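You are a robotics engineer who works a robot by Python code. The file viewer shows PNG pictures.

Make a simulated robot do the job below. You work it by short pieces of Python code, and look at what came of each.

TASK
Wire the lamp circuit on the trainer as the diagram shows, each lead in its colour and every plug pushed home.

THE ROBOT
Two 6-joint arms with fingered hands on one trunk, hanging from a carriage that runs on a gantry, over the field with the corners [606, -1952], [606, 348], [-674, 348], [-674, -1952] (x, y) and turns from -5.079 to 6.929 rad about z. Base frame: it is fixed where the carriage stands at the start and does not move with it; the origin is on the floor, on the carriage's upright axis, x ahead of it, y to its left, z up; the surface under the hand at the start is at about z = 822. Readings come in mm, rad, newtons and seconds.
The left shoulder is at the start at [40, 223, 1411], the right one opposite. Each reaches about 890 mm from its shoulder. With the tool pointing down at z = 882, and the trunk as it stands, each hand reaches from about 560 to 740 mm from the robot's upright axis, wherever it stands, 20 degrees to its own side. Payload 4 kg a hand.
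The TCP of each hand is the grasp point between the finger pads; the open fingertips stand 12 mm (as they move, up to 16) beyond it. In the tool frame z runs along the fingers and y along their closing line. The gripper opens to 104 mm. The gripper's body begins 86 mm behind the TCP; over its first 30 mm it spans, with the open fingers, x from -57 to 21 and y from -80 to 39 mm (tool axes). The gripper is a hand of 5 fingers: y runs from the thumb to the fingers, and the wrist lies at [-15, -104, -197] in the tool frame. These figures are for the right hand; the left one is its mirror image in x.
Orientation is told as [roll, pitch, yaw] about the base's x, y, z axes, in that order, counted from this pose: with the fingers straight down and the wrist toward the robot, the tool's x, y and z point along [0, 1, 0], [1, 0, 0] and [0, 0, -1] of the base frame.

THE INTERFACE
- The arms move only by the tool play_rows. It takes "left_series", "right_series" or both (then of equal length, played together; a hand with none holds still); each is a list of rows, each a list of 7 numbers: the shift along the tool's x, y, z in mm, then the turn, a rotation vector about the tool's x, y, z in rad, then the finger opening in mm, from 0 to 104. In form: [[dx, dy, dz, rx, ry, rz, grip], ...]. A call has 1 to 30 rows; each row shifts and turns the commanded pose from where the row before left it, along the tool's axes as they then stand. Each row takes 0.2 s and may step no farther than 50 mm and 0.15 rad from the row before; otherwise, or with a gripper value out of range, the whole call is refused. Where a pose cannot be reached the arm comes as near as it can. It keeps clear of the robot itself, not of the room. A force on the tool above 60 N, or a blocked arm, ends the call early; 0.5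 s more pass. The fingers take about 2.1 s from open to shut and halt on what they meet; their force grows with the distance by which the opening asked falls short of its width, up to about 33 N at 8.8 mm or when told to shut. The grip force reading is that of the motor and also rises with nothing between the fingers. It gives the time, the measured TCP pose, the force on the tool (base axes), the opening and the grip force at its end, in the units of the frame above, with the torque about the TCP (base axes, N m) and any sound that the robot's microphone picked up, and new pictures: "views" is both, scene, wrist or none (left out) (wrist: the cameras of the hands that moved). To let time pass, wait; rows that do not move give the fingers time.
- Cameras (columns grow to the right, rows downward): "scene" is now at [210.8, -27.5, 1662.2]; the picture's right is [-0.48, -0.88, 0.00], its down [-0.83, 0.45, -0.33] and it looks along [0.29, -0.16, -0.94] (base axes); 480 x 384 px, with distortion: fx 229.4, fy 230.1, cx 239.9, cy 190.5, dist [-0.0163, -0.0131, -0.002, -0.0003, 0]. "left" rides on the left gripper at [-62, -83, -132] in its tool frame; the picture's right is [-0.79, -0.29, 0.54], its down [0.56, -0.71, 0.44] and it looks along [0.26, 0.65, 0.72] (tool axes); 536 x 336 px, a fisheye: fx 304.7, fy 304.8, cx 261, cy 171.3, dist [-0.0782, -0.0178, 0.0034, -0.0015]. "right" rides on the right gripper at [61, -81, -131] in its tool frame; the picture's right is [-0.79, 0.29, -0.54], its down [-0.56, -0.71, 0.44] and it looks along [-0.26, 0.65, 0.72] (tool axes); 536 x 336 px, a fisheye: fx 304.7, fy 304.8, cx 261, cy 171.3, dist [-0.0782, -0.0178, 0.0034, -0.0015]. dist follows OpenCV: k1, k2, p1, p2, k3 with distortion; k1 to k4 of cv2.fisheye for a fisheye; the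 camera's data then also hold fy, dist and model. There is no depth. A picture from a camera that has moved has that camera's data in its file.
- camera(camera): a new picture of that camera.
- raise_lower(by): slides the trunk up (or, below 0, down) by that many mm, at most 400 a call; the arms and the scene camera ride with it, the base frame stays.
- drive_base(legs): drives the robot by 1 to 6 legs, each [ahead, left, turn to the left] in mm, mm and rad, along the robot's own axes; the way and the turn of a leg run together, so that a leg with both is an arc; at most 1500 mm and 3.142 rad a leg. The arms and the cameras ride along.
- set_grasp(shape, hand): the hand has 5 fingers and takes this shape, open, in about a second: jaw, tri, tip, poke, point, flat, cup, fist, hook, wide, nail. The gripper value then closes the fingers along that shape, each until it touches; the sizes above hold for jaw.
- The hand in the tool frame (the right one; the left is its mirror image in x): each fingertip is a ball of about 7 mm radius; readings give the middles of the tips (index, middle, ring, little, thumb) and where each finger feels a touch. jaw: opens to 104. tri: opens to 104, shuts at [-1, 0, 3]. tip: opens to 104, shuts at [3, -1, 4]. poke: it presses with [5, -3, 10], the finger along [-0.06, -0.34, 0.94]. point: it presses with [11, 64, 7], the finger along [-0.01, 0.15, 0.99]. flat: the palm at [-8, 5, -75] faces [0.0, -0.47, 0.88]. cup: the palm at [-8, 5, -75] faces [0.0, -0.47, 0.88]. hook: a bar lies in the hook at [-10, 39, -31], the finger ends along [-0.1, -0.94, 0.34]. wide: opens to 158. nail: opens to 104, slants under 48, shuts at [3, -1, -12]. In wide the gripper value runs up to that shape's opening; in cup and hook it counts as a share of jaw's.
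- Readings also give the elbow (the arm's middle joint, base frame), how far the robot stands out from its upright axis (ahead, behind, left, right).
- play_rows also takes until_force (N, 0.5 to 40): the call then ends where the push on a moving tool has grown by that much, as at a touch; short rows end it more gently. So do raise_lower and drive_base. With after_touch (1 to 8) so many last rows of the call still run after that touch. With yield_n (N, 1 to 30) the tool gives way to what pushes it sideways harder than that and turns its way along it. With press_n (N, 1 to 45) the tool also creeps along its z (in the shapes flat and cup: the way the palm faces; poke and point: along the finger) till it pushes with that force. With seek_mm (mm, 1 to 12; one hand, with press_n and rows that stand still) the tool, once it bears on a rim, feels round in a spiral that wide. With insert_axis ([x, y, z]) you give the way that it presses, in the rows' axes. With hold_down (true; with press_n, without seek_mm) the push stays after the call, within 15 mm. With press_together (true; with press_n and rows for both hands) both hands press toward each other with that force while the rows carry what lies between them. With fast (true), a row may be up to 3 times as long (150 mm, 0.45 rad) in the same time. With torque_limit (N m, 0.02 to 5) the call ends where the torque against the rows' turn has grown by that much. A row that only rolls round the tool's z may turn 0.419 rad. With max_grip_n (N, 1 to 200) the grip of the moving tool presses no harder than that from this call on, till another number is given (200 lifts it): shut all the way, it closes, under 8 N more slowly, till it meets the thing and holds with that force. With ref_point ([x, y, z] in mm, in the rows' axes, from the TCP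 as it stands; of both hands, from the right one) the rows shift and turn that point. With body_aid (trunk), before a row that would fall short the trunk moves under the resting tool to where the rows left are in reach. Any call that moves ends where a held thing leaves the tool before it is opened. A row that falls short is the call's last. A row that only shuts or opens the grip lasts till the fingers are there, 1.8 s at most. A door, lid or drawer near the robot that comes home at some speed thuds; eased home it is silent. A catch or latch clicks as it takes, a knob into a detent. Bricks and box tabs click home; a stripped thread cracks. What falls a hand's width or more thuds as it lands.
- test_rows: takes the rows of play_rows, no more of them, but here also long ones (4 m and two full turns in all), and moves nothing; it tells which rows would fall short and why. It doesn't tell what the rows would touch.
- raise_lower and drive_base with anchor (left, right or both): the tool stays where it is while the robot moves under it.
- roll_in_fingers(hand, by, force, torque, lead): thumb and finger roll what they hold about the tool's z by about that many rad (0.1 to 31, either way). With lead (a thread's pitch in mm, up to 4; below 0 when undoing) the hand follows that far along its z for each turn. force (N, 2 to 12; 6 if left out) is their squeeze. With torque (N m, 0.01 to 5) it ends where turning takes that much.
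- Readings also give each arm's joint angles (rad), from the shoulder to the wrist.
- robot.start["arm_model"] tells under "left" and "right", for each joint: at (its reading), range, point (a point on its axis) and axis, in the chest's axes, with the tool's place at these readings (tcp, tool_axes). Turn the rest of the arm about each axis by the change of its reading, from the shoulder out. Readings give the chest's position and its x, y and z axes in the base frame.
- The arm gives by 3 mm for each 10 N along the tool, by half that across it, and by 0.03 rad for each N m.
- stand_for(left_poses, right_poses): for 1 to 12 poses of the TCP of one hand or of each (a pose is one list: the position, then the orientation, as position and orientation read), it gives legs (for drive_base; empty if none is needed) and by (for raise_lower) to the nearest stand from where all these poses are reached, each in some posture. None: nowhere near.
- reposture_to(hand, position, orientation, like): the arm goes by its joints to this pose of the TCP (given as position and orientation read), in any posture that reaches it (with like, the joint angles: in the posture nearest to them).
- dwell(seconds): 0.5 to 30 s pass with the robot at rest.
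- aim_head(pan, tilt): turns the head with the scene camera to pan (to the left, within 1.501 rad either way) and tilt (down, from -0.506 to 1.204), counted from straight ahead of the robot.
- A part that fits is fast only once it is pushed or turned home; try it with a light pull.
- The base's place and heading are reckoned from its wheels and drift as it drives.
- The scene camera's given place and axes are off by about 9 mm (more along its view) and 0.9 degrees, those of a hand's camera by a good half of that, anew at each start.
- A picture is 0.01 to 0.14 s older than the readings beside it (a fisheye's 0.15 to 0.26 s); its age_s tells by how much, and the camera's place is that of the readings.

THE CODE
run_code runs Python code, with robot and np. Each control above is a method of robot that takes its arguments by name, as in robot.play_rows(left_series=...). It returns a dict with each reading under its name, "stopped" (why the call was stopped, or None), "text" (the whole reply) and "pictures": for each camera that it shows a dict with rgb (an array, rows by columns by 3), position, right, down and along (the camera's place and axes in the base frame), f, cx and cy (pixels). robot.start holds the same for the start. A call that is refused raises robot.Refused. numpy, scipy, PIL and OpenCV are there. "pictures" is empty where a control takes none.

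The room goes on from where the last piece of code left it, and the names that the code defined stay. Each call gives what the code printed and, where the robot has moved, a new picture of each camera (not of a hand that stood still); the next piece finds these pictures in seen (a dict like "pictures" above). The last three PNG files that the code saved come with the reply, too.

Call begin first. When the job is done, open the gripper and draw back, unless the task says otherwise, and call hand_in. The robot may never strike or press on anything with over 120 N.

Request:
begin()

```text
The code runs in /workdir/runs/start0.
time: 0.0
left_position: [512.1, 93.2, 1204.0]
left_orientation: [0.002, 0.002, 0.001]
left_contact_force: [0.3, 0.8, 0.2]
left_ft_torque: [0.0, -0.01, 0.02]
left_grip_width: 103.7
left_finger_force: 0.1
left_shape: jaw
left_fingertips: [[-10.9, 57.7, 3.0], [10.0, 59.6, 3.1], [31.2, 59.2, 0.5], [54.9, 55.0, -17.7], [0.5, -58.4, 2.6]]
left_joint angles: [0.52, -0.274, 0.0, 2.159, 2.841, 2.011, 2.976]
left_elbow: [230.3, 133.0, 1137.7]
right_position: [536.4, -364.9, 1199.1]
right_orientation: [0.0, 0.001, 0.0]
right_contact_force: [0.0, 0.0, -0.1]
right_ft_torque: [-0.01, 0.0, -0.02]
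right_grip_width: 103.6
right_finger_force: 0.0
right_shape: jaw
right_fingertips: [[11.1, 58.6, 2.6], [-10.1, 58.5, 4.3], [-31.1, 59.0, -0.6], [-54.8, 55.0, -17.7], [-0.6, -59.4, 1.7]]
right_joint angles: [-0.586, 2.306, 0.0, 2.089, 0.73, -0.379, 1.642]
right_elbow: [193.8, -479.4, 1586.1]
trunk travel left (down, up): [-744.0, 56.0]
robot x, y, heading: [1.9, 0.8, 0.002]
stands out: [612.0, 94.0, 291.0, 558.0]
chest position: [-0.9, -0.4, 1410.7]
chest axes: [[1.0, 0.0, 0.0], [0.0, 1.0, 0.0], [0.0, 0.0, 1.0]]
head pan, tilt: [-0.496, 1.232]
at 0 s; pictures: scene, right, left
```

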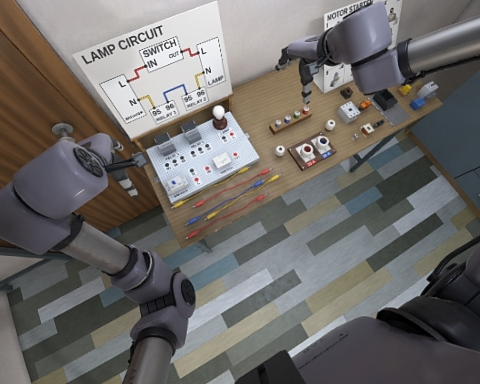

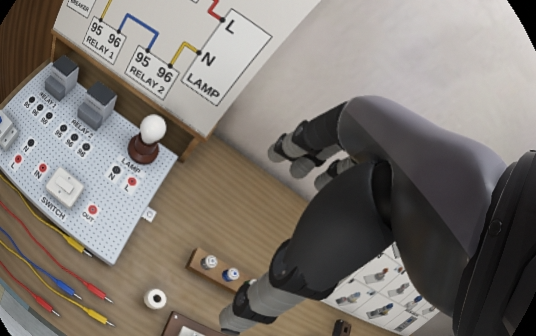

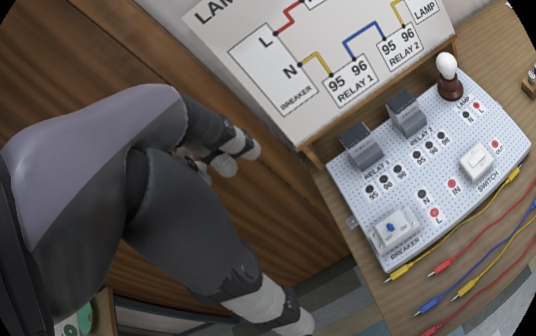

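```python
import cv2, os, json
from PIL import Image
print(robot.start.keys())
for k,v in robot.start['pictures'].items():
    print(k,{a:(b if a!='rgb' else b.shape) for a,b in v.items()})
print(robot.start['arm_model'])
def up(img,box=None,s=3,name='a.png'):
    if box is not None:
        x0,y0,x1,y1=box
        img=img[y0:y1,x0:x1]
    im=cv2.resize(img,None,fx=s,fy=s,interpolation=cv2.INTER_CUBIC)
    Image.fromarray(im).save(name)
P=robot.start['pictures']
up(P['scene']['rgb'],(60,0,320,260),4,'s.png')
up(P['left']['rgb'],(200,0,536,336),3,'l.png')
up(P['right']['rgb'],(0,0,336,336),3,'r.png')
```

```text
dict_keys(['stopped', 'text', 'time', 'left_position', 'left_orientation', 'left_contact_force', 'left_ft_torque', 'left_grip_width', 'left_finger_force', 'left_shape', 'left_fingertips', 'left_joint angles', 'left_elbow', 'right_position', 'right_orientation', 'right_contact_force', 'right_ft_torque', 'right_grip_width', 'right_finger_force', 'right_shape', 'right_fingertips', 'right_joint angles', 'right_elbow', 'trunk travel left (down, up)', 'robot x, y, heading', 'stands out', 'chest position', 'chest axes', 'head pan, tilt', 'pictures', 'arm_model'])
scene {'position': array([ 210.8,  -27.5, 1662.2]), 'right': array([-0.4764, -0.8792,  0.    ]), 'down': array([-0.8292,  0.4493, -0.3326]), 'along': array([ 0.2924, -0.1584, -0.9431]), 'f': 229.4, 'cx': 239.9, 'cy': 190.5, 'fy': 230.1, 'dist': array([-0.0163, -0.0131, -0.002 , -0.0003,  0.    ]), 'model': 'radial', 'age_s': 0.096, 'rgb': (384, 480, 3)}
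right {'position': array([ 455.4, -304.4, 1329.7]), 'right': array([ 0.2883, -0.7889,  0.5427]), 'down': array([-0.7058, -0.5581, -0.4363]), 'along': array([ 0.6471, -0.2572, -0.7177]), 'f': 304.7, 'cx': 261.0, 'cy': 171.3, 'fy': 304.8, 'dist': array([-0.0782, -0.0178,  0.0034, -0.0015]), 'model': 'fisheye', 'age_s': 0.192, 'rgb': (336, 536, 3)}
left {'position': array([ 429.7,   30.5, 1338.1]), 'right': array([-0.289 , -0.7883, -0.5431]), 'down': array([-0.706 ,  0.5587, -0.4352]), 'along': array([ 0.6465,  0.2576, -0.7181]), 'f': 304.7, 'cx': 261.0, 'cy': 171.3, 'fy': 304.8, 'dist': array([-0.0782, -0.0178,  0.0034, -0.0015]), 'model': 'fisheye', 'age_s': 0.179, 'rgb': (336, 536, 3)}
{'left': {'at': [0.51976, -0.27314, 0.0, 2.15915, 2.84105, 2.00992, 2.97526], 'range': [[-1.15192, 2.96706], [-0.40143, 2.56563], [0.0, 0.0], [0.03491, 2.51327], [-2.86234, 2.86234], [-2.00713, 2.00713], [-3.00197, 3.00197]], 'point': [[40.0, 152.4, 0.0], [40.0, 223.0, 0.0], [89.4, 195.1, -86.3], [230.8, 130.1, -272.6], [302.6, 138.1, -198.6], [406.8, 107.9, -8.2], [439.9, 107.9, -52.1]], 'axis': [[0.0, -1.0, 0.0], [0.868, 0.0, 0.4966], [0.0, 0.0, 0.0], [-0.134, -0.9629, 0.2342], [-0.4566, -0.1498, -0.877], [-0.1324, 0.9862, -0.0995], [-0.6021, -0.0003, 0.7984]], 'slides': [False, False, False, False, False, False, False], 'tcp': [511.3, 93.0, -205.4], 'tool_axes': [[-0.0003, 1.0, 0.0002], [1.0, 0.0003, 0.0004], [0.0004, 0.0002, -1.0]]}, 'right': {'at': [-0.58713, 2.30593, 0.0, 2.09003, 0.72955, -0.37804, 1.64166], 'range': [[-1.15192, 2.96706], [-0.40143, 2.56563], [0.0, 0.0], [0.03491, 2.51327], [-2.86234, 2.86234], [-2.00713, 2.00713], [-3.00197, 3.00197]], 'point': [[40.0, -152.3, 0.0], [40.0, -223.0, 0.0], [78.4, -299.6, 57.7], [193.1, -478.2, 175.4], [268.6, -461.4, 106.8], [431.5, -379.6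, -14.8], [464.6, -379.6, -58.8]], 'axis': [[0.0, -1.0, 0.0], [-0.8325, 0.0, 0.554], [0.0, 0.0, 0.0], [0.4109, 0.6707, 0.6175], [0.5384, 0.368, -0.7581], [0.7967, 0.0707, 0.6002], [0.6017, -0.0003, -0.7987]], 'slides': [False, False, False, False, False, False, False], 'tcp': [535.9, -364.7, -212.1], 'tool_axes': [[0.0002, 1.0, -0.0002], [1.0, -0.0002, -0.0001], [-0.0001, -0.0002, -1.0]]}}
at 0 s; pictures: s.png, l.png, r.png
```

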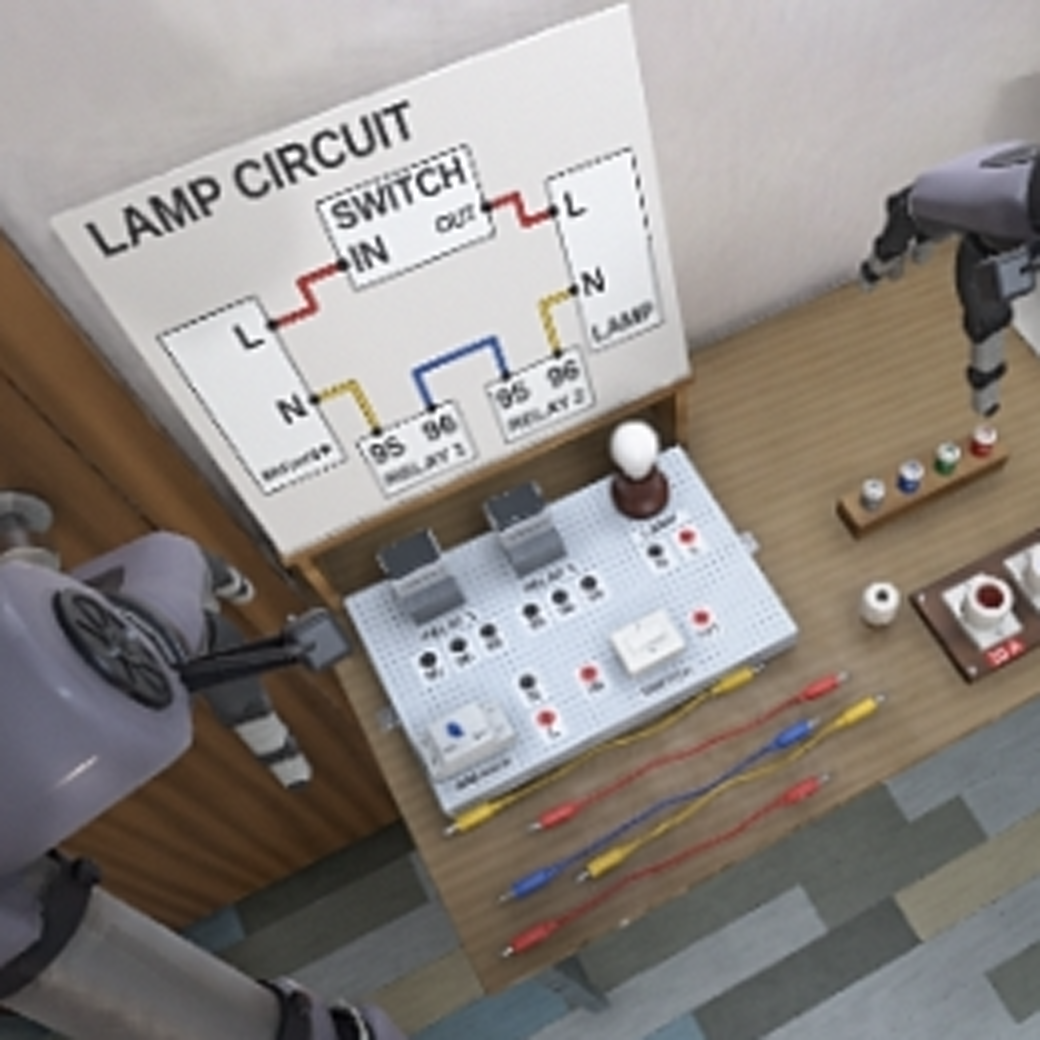

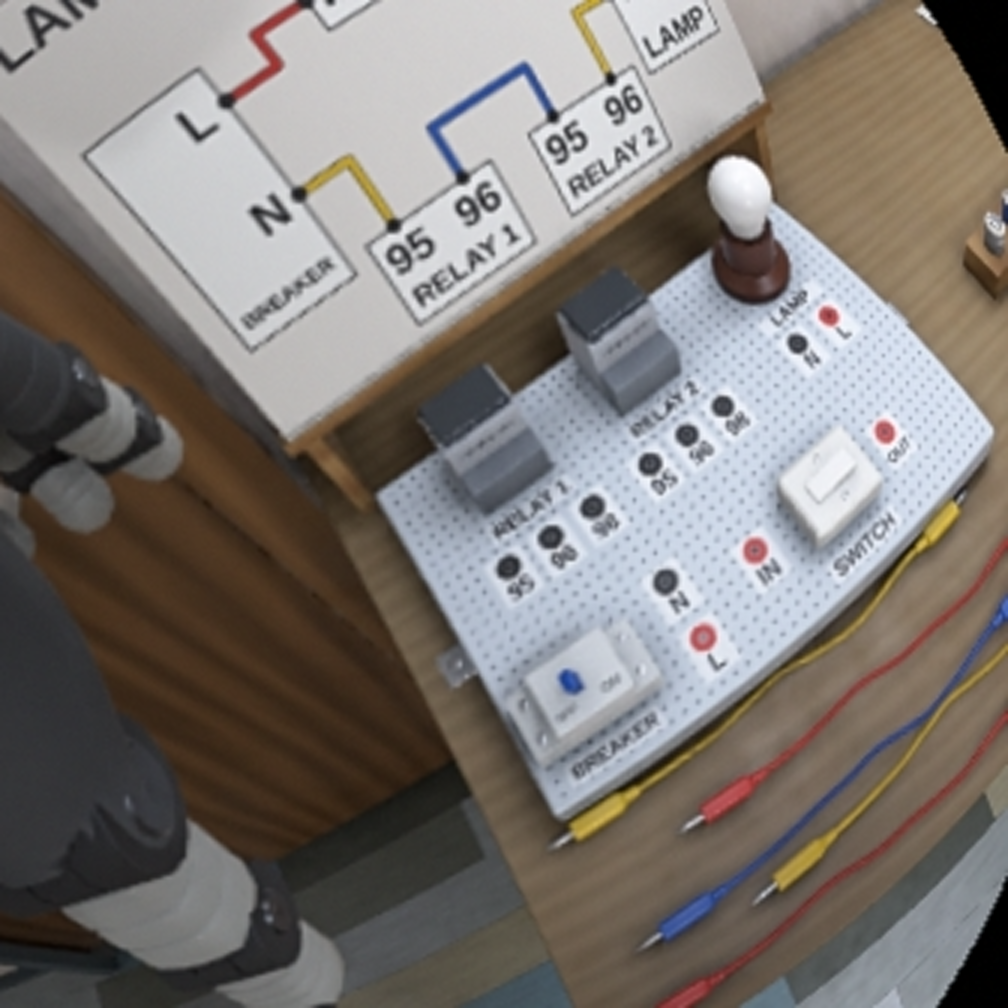

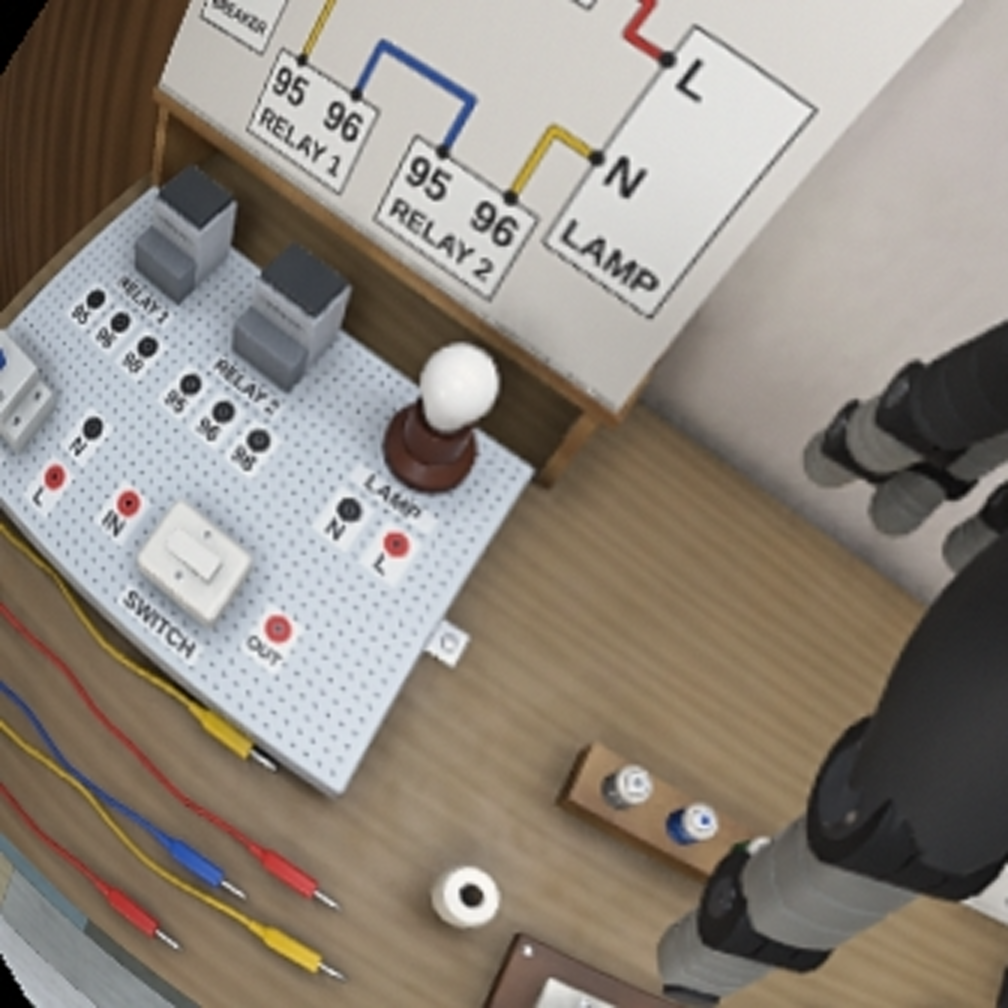

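```python
from scipy.spatial.transform import Rotation as Rot
np.set_printoptions(precision=2,suppress=True,linewidth=150)
def Kmat(c): return np.array([[c['f'],0,c['cx']],[0,c['fy'],c['cy']],[0,0,1.]])
def Rcam(c):
    R=np.array([c['right'],c['down'],c['along']],float).T
    u,s,vt=np.linalg.svd(R); return u@vt
def ray(c,uv):
    p=np.array(uv,float).reshape(1,1,2)
    if c['model']=='fisheye':
        q=cv2.fisheye.undistortPoints(p,Kmat(c),np.array(c['dist'],float))
    else:
        q=cv2.undistortPoints(p,Kmat(c),np.array(c['dist'],float))
    d=Rcam(c)@np.array([q[0,0,0],q[0,0,1],1.]); return np.array(c['position'],float),d/np.linalg.norm(d)
def onz(c,uv,z):
    o,d=ray(c,uv); return o+d*(z-o[2])/d[2]
def proj(c,X):
    X=np.array(X,float).reshape(-1,3)
    Y=(X-c['position'])@Rcam(c)
    if c['model']=='fisheye':
        r=np.hypot(Y[:,0],Y[:,1]); th=np.arctan2(r,Y[:,2]); k=c['dist']
        td=th*(1+k[0]*th**2+k[1]*th**4+k[2]*th**6+k[3]*th**8)
        s=td/np.maximum(r,1e-9)
        return np.stack([c['f']*Y[:,0]*s+c['cx'],c['fy']*Y[:,1]*s+c['cy']],1)
    q,_=cv2.projectPoints(Y.reshape(-1,1,3),np.zeros(3),np.zeros(3),Kmat(c),np.array(c['dist'],float))
    return q.reshape(-1,2)
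def tri(obs):
    A=np.zeros((3,3));b=np.zeros(3);rs=[ray(c,uv) for c,uv in obs]
    for o,d in rs:
        M=np.eye(3)-np.outer(d,d);A+=M;b+=M@o
    X=np.linalg.solve(A,b)
    return X,[round(float(np.linalg.norm(np.cross(X-o,d))),1) for o,d in rs]
S=P['scene'];L=P['left'];Rr=P['right']
def f(p,box,s): return (box[0]+(p[0]+.5)/s-.5, box[1]+(p[1]+.5)/s-.5)
pts={'R1_95':((428,660),(509,567),(95,299)),'R1_96':((458,646),(550,538),(120,322)),'R1_98':((488,632),(592,507),(147,347)),
'R2_95':((530,611),(650,464),(189,384)),'R2_96':((560,597),(686,435),(223,412)),'R2_98':((589,583),(722,406),(258,440)),
'LN':((655,551),(797,344),(348,510)),'LL':((686,537),(828,316),(396,544)),'OUT':((701,617),(884,432),(278,629)),'IN':((588,673),(755,550),(128,503)),
'BN':((527,682),(665,582),(92,428)),'BL':((546,718),(704,637),(54,477))}
for k,(a,b,c) in pts.items():
    print(k,tri([(S,f(a,(60,0),4)),(L,f(b,(200,0),3)),(Rr,f(c,(0,0),3))]),tri([(L,f(b,(200,0),3)),(Rr,f(c,(0,0),3))]))
def topdown(c,z,xr,yr,res=0.5):
    xs=np.arange(xr[1],xr[0],-res);ys=np.arange(yr[1],yr[0],-res)
    XX,YY=np.meshgrid(xs,ys,indexing='ij')
    uv=proj(c,np.stack([XX.ravel(),YY.ravel(),np.full(XX.size,z)],1)).reshape(*XX.shape,2).astype(np.float32)
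    return cv2.remap(c['rgb'],uv[...,0],uv[...,1],cv2.INTER_CUBIC)
def grid(im,xr,yr,res,step=50):
    im=im.copy()
    for x in range(int(np.ceil(xr[0]/step))*step,int(xr[1]),step):
        r=int((xr[1]-x)/res); cv2.line(im,(0,r),(12,r),(255,255,0),1);cv2.putText(im,str(x),(14,r+4),0,.4,(255,255,0),1)
    for y in range(int(np.ceil(yr[0]/step))*step,int(yr[1]),step):
        r=int((yr[1]-y)/res); cv2.line(im,(r,0),(r,12),(255,255,0),1);cv2.putText(im,str(y),(r-12,24),0,.4,(255,255,0),1)
    return im
xr=(300,900);yr=(-450,250)
Image.fromarray(grid(topdown(S,822,xr,yr,.7),xr,yr,.7)).save('t.png')
```

```text
R1_95 (array([701.71,  32.79, 829.6 ]), [6.8, 7.7, 2.9]) (array([697.7 ,  27.85, 834.07]), [4.3, 4.3])
R1_96 (array([701.91,   0.3 , 829.45]), [6.7, 7.5, 3.1]) (array([698.26,  -4.11, 833.32]), [4.3, 4.3])
R1_98 (array([700.98, -33.22, 831.24]), [7.2, 7.5, 3.0]) (array([697.42, -37.63, 835.04]), [4.0, 4.0])
R2_95 (array([698.81, -80.67, 835.9 ]), [7.9, 7.7, 3.1]) (array([695.34, -84.87, 838.71]), [4.0, 4.0])
R2_96 (array([ 699.57, -113.65,  835.09]), [7.3, 7.0, 3.1]) (array([ 696.61, -117.24,  837.12]), [3.8, 3.8])
R2_98 (array([ 698.37, -146.4 ,  837.9 ]), [7.4, 7.0, 3.2]) (array([ 695.64, -149.88,  839.44]), [3.8, 3.8])
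LN (array([ 696.3 , -221.89,  842.11]), [7.8, 6.9, 3.5]) (array([ 693.99, -225.34,  841.96]), [3.8, 3.8])
LL (array([ 696.22, -258.09,  842.66]), [7.9, 6.8, 4.0]) (array([ 694.31, -261.8 ,  842.31]), [3.8, 3.8])
OUT (array([ 607.24, -227.63,  842.16]), [7.3, 7.1, 4.2]) (array([ 605.6 , -231.16,  841.13]), [4.4, 4.4])
IN (array([ 608.57, -102.15,  836.99]), [7.5, 7.8, 4.0]) (array([ 606.3 , -105.97,  838.44]), [4.8, 4.8])
BN (array([629.95, -44.4 , 833.45]), [6.9, 7.7, 3.4]) (array([627.33, -48.09, 835.36]), [4.7, 4.7])
BL (array([586.17, -45.22, 834.73]), [7.1, 8.0, 4.1]) (array([583.94, -49.15, 836.83]), [5.1, 5.1])
at 0 s; pictures: t.png
```

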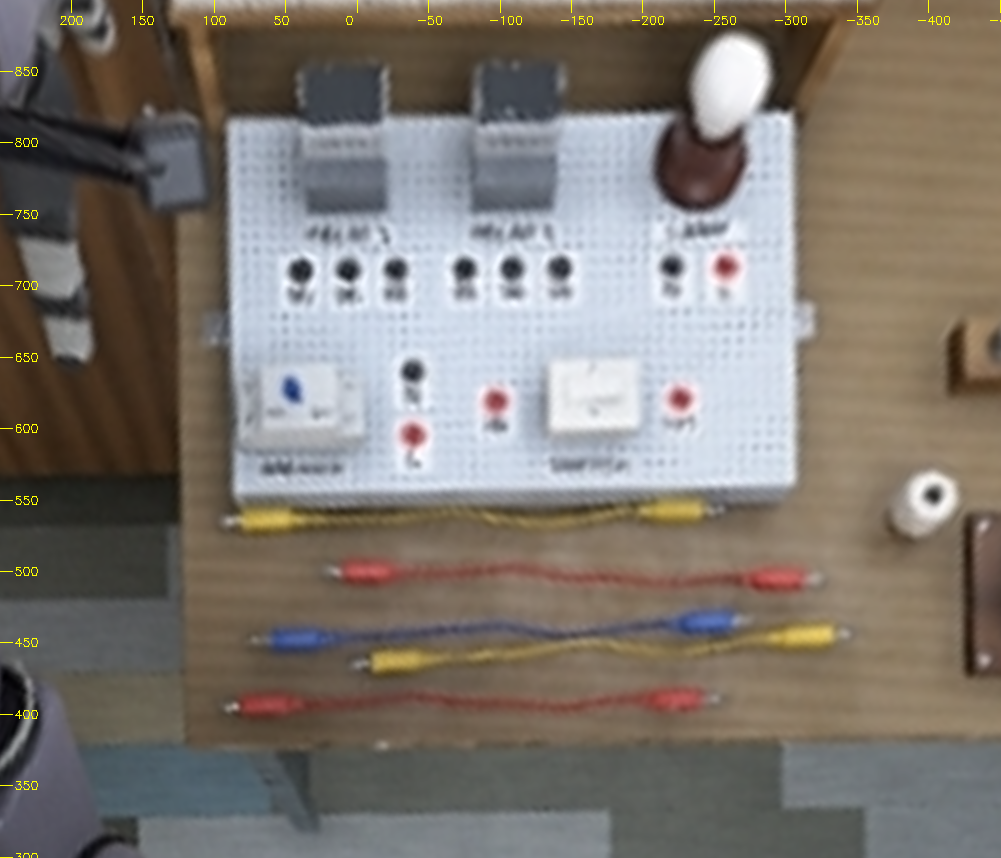

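```python
import time
AM=robot.start['arm_model']
R0=np.array([[0,1,0],[1,0,0],[0,0,-1.]]).T
def ori2R(o): return Rot.from_euler('xyz',o).as_matrix()@R0
def R2ori(R): return Rot.from_matrix(R@R0.T).as_euler('xyz')
last=robot.start
def upd(r):
    global last
    last=r
    if r.get('stopped'): print('STOPPED:',r['stopped'])
    return r
def pose(h,r=None):
    r=r or last
    return np.array(r[h+'_position'],float),ori2R(r[h+'_orientation'])
for sh in ['tip','nail','tri']:
    r=upd(robot.set_grasp(shape=sh,hand='right'))
    print(sh,r['right_fingertips'])
    for g in [50,30,20,13,0]:
        r=upd(robot.play_rows(right_series=[[0,0,0,0,0,0,g]]*2))
        print(g,r['right_grip_width'],r['right_finger_force'],r['right_fingertips'])
        if g==20:
            c=robot.camera(camera='right')['pictures']['right']; s=robot.camera(camera='scene')['pictures']['scene']
            a=cv2.resize(c['rgb'],None,fx=1.5,fy=1.5,interpolation=cv2.INTER_CUBIC)
            b=cv2.resize(s['rgb'][0:126,260:420],None,fx=4,fy=4,interpolation=cv2.INTER_CUBIC)
            Image.fromarray(np.hstack([a,b])).save(sh+'.png')
print(r['text'])
```

```text
tip [[10.8, 57.1, 3.2], [-10.0, -4.1, -42.5], [-26.4, -7.2, -53.4], [-42.2, -10.6, -55.8], [-0.6, -59.4, 1.7]]
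50 49.6 0.1 [[7.6, 30.3, 3.6], [-10.0, -3.6, -47.2], [-26.2, -7.1, -54.8], [-41.9, -9.9, -62.3], [0.1, -32.9, 2.9]]
30 27.8 0.0 [[6.7, 20.6, 4.3], [-10.0, -3.6, -47.2], [-26.2, -7.1, -54.8], [-41.9, -9.9, -62.3], [0.5, -22.9, 2.7]]
20 15.7 0.0 [[7.4, 14.5, 4.0], [-10.0, -3.6, -47.2], [-25.4, -7.2, -56.1], [-41.9, -9.9, -62.3], [0.1, -17.4, 2.9]]
13 11.5 0.1 [[7.2, 13.0, 4.7], [-10.0, -3.6, -47.2], [-25.4, -7.2, -56.1], [-41.9, -9.9, -62.3], [0.2, -14.2, 3.2]]
0 0.4 32.7 [[4.1, -15.4, -6.0], [-10.0, -0.4, -50.1], [-25.8, -6.9, -60.5], [-42.3, -10.4, -66.4], [-5.0, 11.0, -3.9]]
nail [[10.4, 54.3, 3.6], [-9.8, -2.5, -48.7], [-26.3, -7.1, -55.4], [-42.6, -10.2, -62.2], [0.1, -55.6, 3.5]]
50 50.4 0.1 [[9.0, 31.1, -9.9], [-9.7, -4.1, -46.7], [-26.3, -7.1, -55.4], [-42.6, -10.2, -62.2], [1.4, -31.9, -10.6]]
30 29.9 0.0 [[7.5, 20.9, -12.1], [-9.7, -4.1, -46.7], [-26.3, -7.1, -55.4], [-42.6, -10.2, -62.2], [0.9, -23.2, -12.9]]
20 19.2 0.1 [[7.5, 17.1, -11.8], [-9.7, -4.1, -46.7], [-26.3, -7.1, -55.4], [-42.6, -10.2, -62.2], [0.1, -17.9, -14.1]]
13 12.3 0.0 [[6.8, 12.9, -11.8], [-9.7, -4.1, -46.7], [-26.3, -7.1, -55.4], [-42.6, -10.2, -62.2], [1.2, -15.1, -12.6]]
0 0.2 32.5 [[5.9, -0.8, -12.9], [-10.3, -4.2, -50.5], [-25.9, -6.2, -57.5], [-41.9, -10.0, -63.5], [-0.8, -3.6, -13.1]]
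tri [[10.9, 56.6, 4.0], [-9.3, 54.1, 5.2], [-25.8, -6.9, -55.3], [-41.6, -9.8, -62.1], [0.5, -56.0, 2.8]]
50 50.4 0.1 [[7.4, 32.0, 3.7], [-10.2, 31.5, 3.9], [-25.8, -6.9, -55.3], [-41.6, -9.8, -62.1], [0.0, -33.6, 3.1]]
30 29.6 0.0 [[7.3, 22.5, 4.4], [-10.2, 22.3, 4.1], [-25.8, -7.2, -55.3], [-41.6, -10.5, -60.4], [-0.6, -23.4, 3.3]]
20 18.4 0.0 [[6.8, 17.3, 3.9], [-10.7, 17.0, 3.9], [-25.8, -7.2, -55.3], [-42.1, -9.6, -62.6], [-0.3, -17.7, 2.4]]
13 11.1 0.0 [[7.0, 13.9, 3.4], [-9.7, 11.7, 4.0], [-25.8, -7.2, -55.3], [-42.1, -9.6, -62.6], [0.2, -14.4, 2.7]]
0 0.0 33.2 [[5.7, 4.1, 3.9], [-9.9, 2.0, 1.9], [-25.8, -7.6, -58.2], [-42.5, -10.4, -63.9], [-1.2, -1.8, 1.0]]
time: 23.1
left_position: [512.1, 93.2, 1204.0]
left_orientation: [0.002, 0.002, 0.001]
left_contact_force: [0.0, -0.4, -0.3]
left_mean force: [-0.02, -0.02, -0.18]
left_ft_torque: [0.01, -0.02, -0.01]
left_grip_width: 103.7
left_finger_force: 0.0
left_shape: jaw
left_fingertips: [[-10.9, 57.7, 3.0], [10.0, 59.6, 3.1], [31.2, 59.2, 0.5], [54.9, 55.0, -17.7], [0.5, -58.4, 2.6]]
left_joint angles: [0.52, -0.274, 0.0, 2.159, 2.841, 2.011, 2.976]
left_elbow: [230.3, 133.0, 1137.7]
right_position: [536.4, -364.9, 1199.1]
right_orientation: [0.0, 0.001, 0.0]
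right_contact_force: [0.1, 0.2, -0.3]
right_mean force: [-0.11, 0.21, -0.07]
right_ft_torque: [0.01, 0.0, 0.0]
right_grip_width: 0.0
right_finger_force: 33.2
right_shape: tri
right_fingertips: [[5.7, 4.1, 3.9], [-9.9, 2.0, 1.9], [-25.8, -7.6, -58.2], [-42.5, -10.4, -63.9], [-1.2, -1.8, 1.0]]
right_joint angles: [-0.586, 2.306, 0.0, 2.089, 0.73, -0.379, 1.642]
right_elbow: [193.8, -479.4, 1586.1]
right joints allow a turn about the tool's z of: [0.524, -0.175]
trunk travel left (down, up): [-744.0, 56.0]
robot x, y, heading: [1.9, 0.8, 0.002]
stands out: [587.0, 94.0, 291.0, 558.0]
chest position: [-0.9, -0.4, 1410.7]
chest axes: [[1.0, 0.0, 0.0], [0.0, 1.0, 0.0], [0.0, 0.0, 1.0]]
head pan, tilt: [-0.496, 1.232]
at 23 s; pictures: scene, right, tip.png, nail.png, tri.png
```

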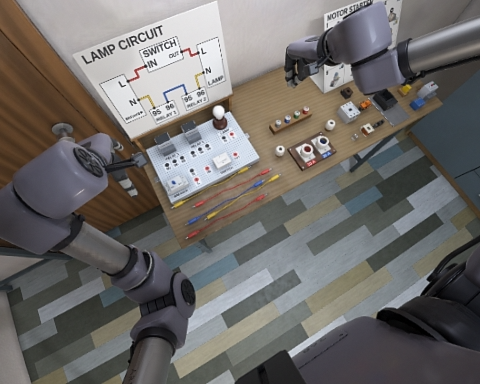

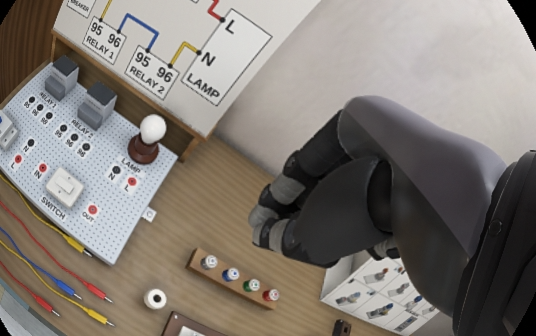

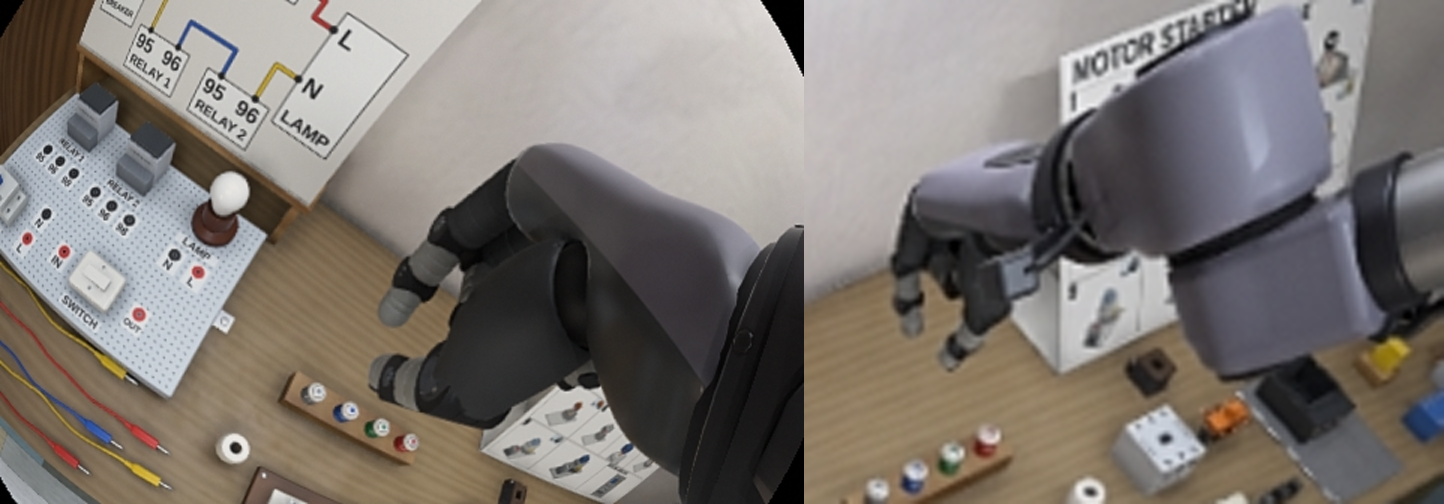

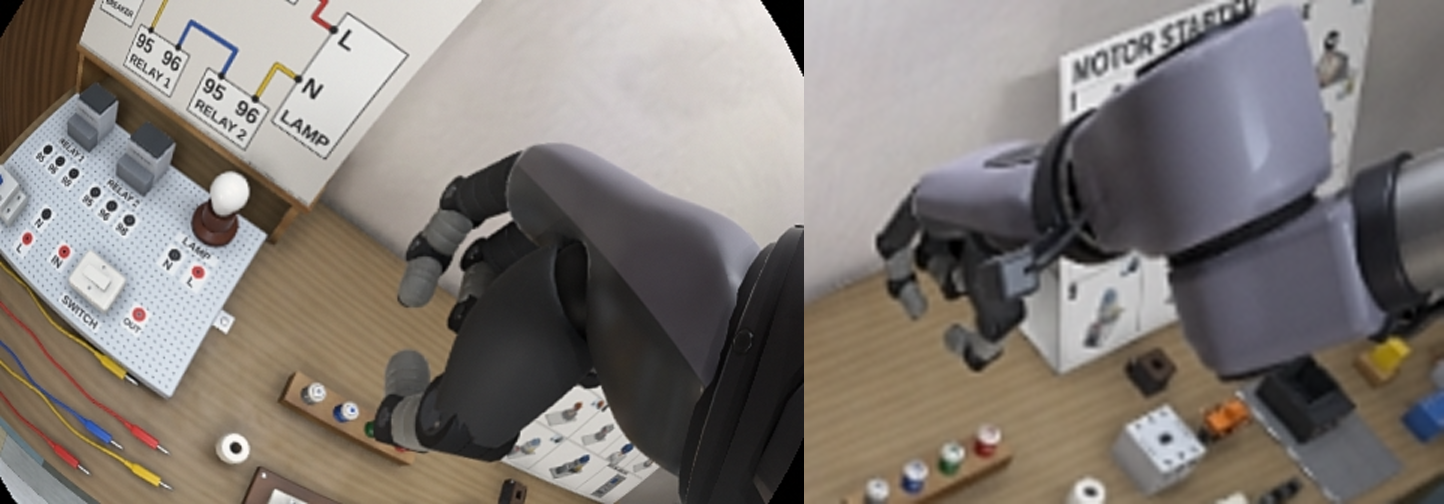

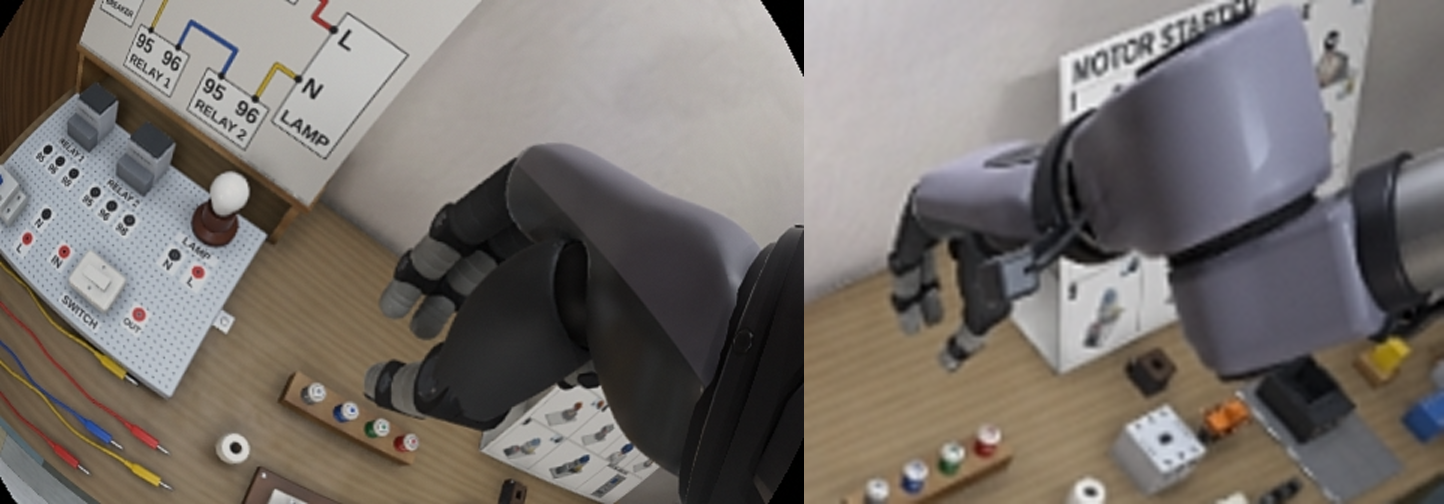

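```python
from scipy.optimize import least_squares
J=[0,1,3,4,5,6]
def rotm(a,t):
    a=np.asarray(a,float);a=a/np.linalg.norm(a)
    K=np.array([[0,-a[2],a[1]],[a[2],0,-a[0]],[-a[1],a[0],0]])
    return np.eye(3)+np.sin(t)*K+(1-np.cos(t))*K@K
MOD={h:dict(at=np.array(AM[h]['at'])[J],rng=np.array(AM[h]['range'])[J],pt=np.array(AM[h]['point'])[J],ax=np.array(AM[h]['axis'])[J],tcp=np.array(AM[h]['tcp']),R=np.array(AM[h]['tool_axes']).T) for h in ['left','right']}
def fk(h,q,full=False):
    m=MOD[h];R=np.eye(3);t=np.zeros(3);ps=[];axs=[]
    for i in range(6):
        ps.append(R@m['pt'][i]+t);axs.append(R@m['ax'][i])
        Ri=rotm(m['ax'][i],q[i]-m['at'][i]);ti=m['pt'][i]-Ri@m['pt'][i]
        t=R@ti+t;R=R@Ri
    if full: return R@m['tcp']+t,R@m['R'],np.array(ps),np.array(axs)
    return R@m['tcp']+t,R@m['R']
def chest(r=None):
    r=r or last
    return np.array(r['chest position'],float),np.array(r['chest axes'],float).T
def ik1(h,p,R,q0,it=40):
    m=MOD[h];q=np.array(q0,float)
    for k in range(it):
        pp,RR,ps,axs=fk(h,q,True)
        e=np.r_[p-pp,200*Rot.from_matrix(R@RR.T).as_rotvec()]
        n=np.linalg.norm(e)
        if n<0.05: break
        Jm=np.vstack([np.cross(axs,pp-ps).T,200*axs.T])
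        dq=np.linalg.solve(Jm.T@Jm+(1+min(n,300)*2)*np.eye(6),Jm.T@e)
        mx=np.abs(dq).max()
        if mx>.5: dq*=.5/mx
        q=np.clip(q+dq,m['rng'][:,0],m['rng'][:,1])
    return q,n
def margin(h,q):
    m=MOD[h]['rng'];return float(np.minimum(q-m[:,0],m[:,1]-q).min())
rs_=np.random.RandomState(0)
def ikall(h,p,R,ch=None,n=24):
    cp,cR=ch or chest()
    p=cR.T@(np.array(p,float)-cp);R=cR.T@R;m=MOD[h];out=[]
    for k in range(n):
        q,e=ik1(h,p,R,rs_.uniform(m['rng'][:,0],m['rng'][:,1]))
        if e<1 and not any(np.abs(q-o).max()<.05 for o in out): out.append(q)
    return sorted(out,key=lambda q:-margin(h,q))
def qnow(h): return np.array(last[h+'_joint angles'])[J]
def q7(q): return [float(x) for x in [q[0],q[1],0,q[2],q[3],q[4],q[5]]]
for h in ['left','right']:
    print(fk(h,qnow(h),True))
    p,R=pose(h);print(ikall(h,p,R))
t=time.time()
for h in ['left','right']:
  for z in [1411,1300,1200]:
    print(h,z,[ (q,round(margin(h,q),2)) for q in ikall(h,[550,-100,860],R0,(np.array([0,0,z]),np.eye(3)))])
print(time.time()-t)
```

```text
(array([ 511.1 ,   92.58, -205.34]), array([[-0.,  1., -0.],
       [ 1.,  0., -0.],
       [-0., -0., -1.]]), array([[  40.  ,  152.4 ,    0.  ],
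       [  40.  ,  223.  ,    0.  ],
       [ 230.83,  129.82, -272.48],
       [ 302.62,  137.84, -198.48],
       [ 406.79,  107.73,   -8.05],
       [ 439.85,  107.67,  -51.99]]), array([[ 0.  , -1.  ,  0.  ],
       [ 0.87,  0.  ,  0.5 ],
       [-0.13, -0.96,  0.23],
       [-0.46, -0.15, -0.88],
       [-0.13,  0.99, -0.1 ],
       [-0.6 ,  0.  ,  0.8 ]]))
[array([ 0.52, -0.27,  2.15,  2.84,  2.01,  2.98])]
(array([ 536.49, -365.29, -211.36]), array([[ 0.,  1.,  0.],
       [ 1., -0., -0.],
       [-0.,  0., -1.]]), array([[  40.  , -152.3 ,    0.  ],
       [  40.  , -223.  ,    0.  ],
       [ 192.91, -478.18,  175.59],
       [ 268.55, -461.46,  107.12],
       [ 431.72, -379.84,  -14.23],
       [ 464.9 , -379.94,  -58.18]]), array([[ 0.  , -1.  ,  0.  ],
       [-0.83,  0.  ,  0.55],
       [ 0.41,  0.67,  0.62],
       [ 0.54,  0.37, -0.76],
       [ 0.8 ,  0.07,  0.6 ],
       [ 0.6 , -0.  , -0.8 ]]))
[array([-0.59,  2.31,  2.09,  0.73, -0.37,  1.64]), array([-0.61,  2.43,  1.74, -1.23,  0.22, -2.61]), array([ 0.53,  0.42,  2.04,  0.44, -1.88,  0.19]), array([ 0.55,  0.79,  1.79, -2.35,  1.63, -2.99])]
left 1411 []
left 1300 []
left 1200 []
right 1411 [(array([ 0.21, -0.37,  1.27, -0.45, -0.85,  0.15]), 0.03)]
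right 1300 []
right 1200 []
2.5699081420898438
at 23 s; pictures: none, as the robot has not moved
```

```python
def nrm(v): v=np.asarray(v,float);return v/np.linalg.norm(v)
def sg(h): return 1. if h=='right' else -1.
def gframe(h,a,skew=(7,27,1.0)):
    v=nrm([sg(h)*skew[0],skew[1],skew[2]])
    u=np.array([-sg(h)*np.cos(a),0,np.sin(a)]);u=nrm(u-v*(u@v))
    return np.array([u,v,np.cross(u,v)]).T   # columns: plug axis (to pin), pinch line, third ; tool axes
def Rfrom(h,a,u,v):
    u=nrm(u);v=np.asarray(v,float);v=nrm(v-u*(u@v))
    return np.array([u,v,np.cross(u,v)]).T@gframe(h,a).T
def Rpick(h,a,yaw=0): # yaw: heading of the pinch line (thumb->index)
    v=np.array([np.cos(yaw),np.sin(yaw),0]);u=sg(h)*np.array([np.sin(yaw),-np.cos(yaw),0]);return Rfrom(h,a,u,v)
def Rins(h,a,yaw=0):
    return Rfrom(h,a,[0,0,-1],[np.cos(yaw),np.sin(yaw),0])
A=np.radians(50)
for nm,R in [('pick',Rpick('right',A)),('ins0',Rins('right',A,0)),('ins-45',Rins('right',A,-.78))]:
    print(nm,'flange',R@[0,.6,.8],'cam',R@[61,-81,-131],'wrist',R@[-15,-104,-197],'little',R@[-58,20,-45])
t=time.time()
for bx in [-100,0,100]:
  for bz in [1411,1250]:
    ch=(np.array([bx,-120,bz]),np.eye(3))
    print('base',bx,bz)
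    for nm,p,R in [('pick',[460,-270,830],Rpick('right',A)),('ins0',[698,-100,880],Rins('right',A,0)),('ins-45',[698,-100,880],Rins('right',A,-.78))]:
        print('  ',nm,[(q.round(2).tolist(),round(margin('right',q),2)) for q in ikall('right',p,R,ch,16)])
print(time.time()-t)
```

```text
pick flange [ 0.61 -0.7  -0.37] cam [-67.75 149.97  19.  ] wrist [-111.43  157.59  112.25] little [ 3.19 -3.27 75.95]
ins0 flange [ 0.61  0.37 -0.7 ] cam [-67.75 -19.   149.97] wrist [-111.43 -112.25  157.59] little [  3.19 -75.95  -3.27]
ins-45 flange [ 0.69 -0.16 -0.7 ] cam [-61.53  34.14 149.97] wrist [-158.16   -1.43  157.59] little [-51.15 -56.24  -3.27]
base -100 1411
   pick []
   ins0 []
   ins-45 []
base -100 1250
   pick []
   ins0 []
   ins-45 []
base 0 1411
   pick [([0.08, -0.39, 0.78, -1.95, -1.06, 1.17], 0.01)]
   ins0 []
   ins-45 []
base 0 1250
   pick []
   ins0 [([0.7, -0.37, 1.04, 0.01, -1.03, 0.62], 0.03), ([0.71, -0.14, 0.97, -2.85, 0.98, -2.68], 0.02)]
   ins-45 [([0.59, -0.39, 1.23, 2.51, 1.09, -1.7], 0.01)]
base 100 1411
   pick []
   ins0 [([0.37, -0.14, 0.98, -2.75, 0.68, -2.87], 0.12), ([0.36, -0.37, 1.08, 0.04, -0.75, 0.48], 0.03)]
   ins-45 [([0.25, -0.4, 1.23, 2.38, 0.77, -1.57], 0.0)]
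base 100 1250
   pick []
   ins0 []
   ins-45 []
4.701098203659058
at 23 s; pictures: none, as the robot has not moved
```

```python
def rotb(a,t):
    a=a/np.linalg.norm(a);K=np.array([[0,-a[2],a[1]],[a[2],0,-a[0]],[-a[1],a[0],0]])
    return np.eye(3)+np.sin(t)[:,None,None]*K+(1-np.cos(t))[:,None,None]*(K@K)
def fkb(h,Q):
    m=MOD[h];N=len(Q);R=np.tile(np.eye(3),(N,1,1));t=np.zeros((N,3));ps=[];axs=[]
    for i in range(6):
        ps.append(R@m['pt'][i]+t);axs.append(R@m['ax'][i])
        Ri=rotb(m['ax'][i],Q[:,i]-m['at'][i]);ti=m['pt'][i]-Ri@m['pt'][i]
        t=np.einsum('nij,nj->ni',R,ti)+t;R=R@Ri
    return R@m['tcp']+t,R@m['R'],np.stack(ps,1),np.stack(axs,1)
def ikb(h,Pp,RR,Q,it=30):
    m=MOD[h];Q=Q.copy();act=np.arange(len(Q));N=np.full(len(Q),1e3)
    for k in range(it):
        p,R,ps,axs=fkb(h,Q[act])
        e=np.hstack([Pp[act]-p,200*Rot.from_matrix(RR[act]@R.transpose(0,2,1)).as_rotvec()])
        n=np.linalg.norm(e,axis=1);N[act]=n
        Jt=np.concatenate([np.cross(axs,p[:,None]-ps),200*axs],2)
        dq=np.linalg.solve(Jt@Jt.transpose(0,2,1)+(1+2*np.minimum(n,300))[:,None,None]*np.eye(6),(Jt@e[:,:,None]))[:,:,0]
        dq*=np.minimum(1,.6/np.abs(dq).max(1).clip(1e-9))[:,None]
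        Qn=np.clip(Q[act]+dq,m['rng'][:,0],m['rng'][:,1]);mv=np.abs(Qn-Q[act]).max(1);Q[act]=Qn
        act=act[(n>.1)&(mv>1e-4)]
        if len(act)==0:break
    return Q,N
def margb(h,Q):
    m=MOD[h]['rng'];return np.minimum(Q-m[:,0],m[:,1]-Q).min(1)
SEEDS=np.array([[a,b,c,d,e,g] for a,b,c in [(.3,.2,1.5),(-.5,1.8,1.6)] for d,e,g in [(0,-1,0),(1,-1,0),(-1,-1,0),(1,-1,2),(-1,-1,2),(2.3,1,-2),(-2.3,1,-2),(0,1,-2),(0,1,2),(-2.3,1,2)]])
def bestmarg(h,Pp,RR):
    n=len(Pp);k=len(SEEDS);S_=SEEDS.copy()
    if h=='left': S_=S_*MIR
    Q,N=ikb(h,np.repeat(Pp,k,0),np.repeat(RR,k,0),np.tile(S_,(n,1)))
    M=np.where(N<1,margb(h,Q),-1).reshape(n,k);i=M.argmax(1)
    return M.max(1),Q.reshape(n,k,6)[np.arange(n),i]
# mirror relation
q=np.array([.3,.4,1.5,.5,-.7,.4]);pr,Rr_=fk('right',q)
import itertools
for s in itertools.product([1,-1],repeat=3):
    MIR=np.array([1,1,1,*s]);pl,Rl=fk('left',q*MIR)
    print(s,pr,pl)
```

```text
(1, 1, 1) [ 654.06 -399.95 -374.72] [ 654.1   399.87 -374.75]
(1, 1, -1) [ 654.06 -399.95 -374.72] [ 648.8   426.1  -387.98]
(1, -1, 1) [ 654.06 -399.95 -374.72] [621.02 429.42 -92.21]
(1, -1, -1) [ 654.06 -399.95 -374.72] [ 630.31  456.07 -101.95]
(-1, 1, 1) [ 654.06 -399.95 -374.72] [ 629.34  530.19 -286.67]
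(-1, 1, -1) [ 654.06 -399.95 -374.72] [ 617.69  554.05 -273.03]
(-1, -1, 1) [ 654.06 -399.95 -374.72] [ 627.58  308.98 -105.4 ]
(-1, -1, -1) [ 654.06 -399.95 -374.72] [630.52 333.25 -88.27]
at 23 s; pictures: none, as the robot has not moved
```

```python
MIR=np.ones(6)
xs=np.arange(300,801,75);ys=np.arange(-450,151,75)
t=time.time()
for dz in [-580,-450,-330]:
  for nm,R,ddz in [('pick',Rpick('right',A),0),('ins0',Rins('right',A,0),50),('ins-45',Rins('right',A,-.78),50)]:
    Pp=np.array([[x,y,dz+ddz] for x in xs for y in ys],float)
    M,Q=bestmarg('right',Pp,np.tile(R,(len(Pp),1,1)))
    print(nm,dz,'ys',ys)
    for x,row in zip(xs,M.reshape(len(xs),-1)): print('   ',x,' '.join('  . ' if v<0 else '%4.2f'%v for v in row))
print(time.time()-t)
```

```text
pick -580 ys [-450 -375 -300 -225 -150  -75    0   75  150]
    300 0.58 0.43 0.22 0.06   .    .    .    .    . 
    375 0.55 0.39 0.23 0.08   .    .    .    .    . 
    450 0.53 0.39 0.25 0.11 0.00   .    .    .    . 
    525 0.52 0.39 0.27 0.15 0.05   .    .    .    . 
    600 0.51 0.42 0.29 0.16   .    .    .    .    . 
    675   .    .    .    .    .    .    .    .    . 
    750   .    .    .    .    .    .    .    .    . 
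ins0 -580 ys [-450 -375 -300 -225 -150  -75    0   75  150]
    300 0.55 0.46 0.49 0.42 0.33 0.06   .    .    . 
    375 0.79 0.73 0.61 0.55 0.34 0.12 0.04   .    . 
    450 1.10 0.92 0.79 0.59 0.35 0.13 0.10   .    . 
    525 1.01 0.90 0.74 0.56 0.36 0.16 0.11   .    . 
    600   .  0.81 0.68 0.53 0.37 0.21 0.11   .    . 
    675   .    .    .  0.51 0.38 0.25 0.13   .    . 
    750   .    .    .    .    .    .    .    .    . 
ins-45 -580 ys [-450 -375 -300 -225 -150  -75    0   75  150]
    300 0.37 0.42 0.46 0.16 0.01 0.01   .    .    . 
    375 0.63 0.65 0.47 0.18   .  0.05   .    .    . 
    450 0.88 0.69 0.46 0.22   .  0.11   .    .    . 
    525 0.81 0.64 0.45 0.25 0.07 0.16   .    .    . 
    600 0.74 0.60 0.44 0.28 0.13 0.19 0.04   .    . 
    675 0.61 0.56 0.43 0.30 0.18 0.22 0.11   .    . 
    750   .    .    .    .    .    .    .    .    . 
pick -450 ys [-450 -375 -300 -225 -150  -75    0   75  150]
    300 0.57 0.30 0.03   .    .    .    .    .    . 
    375 0.55 0.30 0.06   .    .    .    .    .    . 
    450 0.52 0.31 0.11   .    .    .    .    .    . 
    525 0.50 0.33 0.16 0.02   .    .    .    .    . 
    600 0.49 0.35 0.21 0.08   .    .    .    .    . 
    675 0.49 0.37 0.25 0.17 0.05   .    .    .    . 
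    750   .    .    .    .    .    .    .    .    . 
ins0 -450 ys [-450 -375 -300 -225 -150  -75    0   75  150]
    300   .    .    .  0.27 0.20 0.16   .    .    . 
    375   .  0.25 0.40 0.46 0.36 0.20   .    .    . 
    450 0.74 0.55 0.43 0.44 0.44 0.19   .    .    . 
    525 0.98 0.79 0.67 0.60 0.36 0.19   .    .    . 
    600 0.84 0.83 0.76 0.56 0.35 0.20 0.01   .    . 
    675   .  0.80 0.67 0.52 0.36 0.22 0.06   .    . 
    750   .    .    .  0.50 0.37 0.25 0.13   .    . 
ins-45 -450 ys [-450 -375 -300 -225 -150  -75    0   75  150]
    300   .    .  0.06   .    .    .    .    .    . 
    375   .  0.25 0.17 0.02   .    .    .    .    . 
    450 0.50 0.39 0.34 0.11   .    .    .    .    . 
    525 0.68 0.59 0.47 0.18   .  0.04   .    .    . 
    600 0.86 0.67 0.45 0.23 0.02 0.13   .    .    . 
    675 0.76 0.61 0.44 0.27 0.11 0.13 0.03   .    . 
    750 0.62 0.56 0.43 0.30 0.17 0.13 0.11   .    . 
pick -330 ys [-450 -375 -300 -225 -150  -75    0   75  150]
    300 0.18 0.10   .    .    .    .    .    .    . 
    375 0.33 0.16 0.03   .    .    .    .    .    . 
    450 0.53 0.22 0.17   .    .    .    .    .    . 
    525 0.50 0.27 0.15   .    .    .    .    .    . 
    600 0.48 0.30 0.13 0.03   .    .    .    .    . 
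    675 0.47 0.33 0.19 0.07   .    .    .    .    . 
    750 0.40 0.36 0.25 0.14   .    .    .    .    . 
ins0 -330 ys [-450 -375 -300 -225 -150  -75    0   75  150]
    300   .    .    .    .    .    .    .    .    . 
    375   .    .    .  0.23 0.12 0.06   .    .    . 
    450   .    .  0.59 0.45 0.35 0.20   .    .    . 
    525 0.77 0.58 0.45 0.55 0.44 0.18   .    .    . 
    600 0.67 0.63 0.54 0.45 0.38 0.17   .    .    . 
    675 0.65 0.62 0.59 0.54 0.35 0.17 0.01   .    . 
    750   .  0.15 0.64 0.51 0.37 0.23 0.10   .    . 
ins-45 -330 ys [-450 -375 -300 -225 -150  -75    0   75  150]
    300   .    .    .    .    .    .    .    .    . 
    375   .    .    .    .    .    .    .    .    . 
    450   .  0.31 0.18   .    .    .    .    .    . 
    525 0.57 0.36 0.33 0.11   .    .    .    .    . 
    600 0.69 0.56 0.46 0.19   .  0.06   .    .    . 
    675 0.74 0.65 0.45 0.24 0.05 0.13   .    .    . 
    750 0.72 0.59 0.44 0.28 0.13 0.09 0.08   .    . 
2.409177541732788
at 23 s; pictures: none, as the robot has not moved
```

```python
ims=[];HV=[]
for pan,tilt in [(1.5,.8),(.7,.7),(0,.7),(-.8,.7),(-1.5,.8),(0,1.2)]:
    r=upd(robot.aim_head(pan=pan,tilt=tilt));ims.append(r['pictures']['scene']['rgb']);HV.append(r['pictures']['scene'])
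Image.fromarray(np.vstack([np.hstack(ims[:3]),np.hstack(ims[3:])])).save('a.png')
```

```text
at 36 s; pictures: scene, a.png
```

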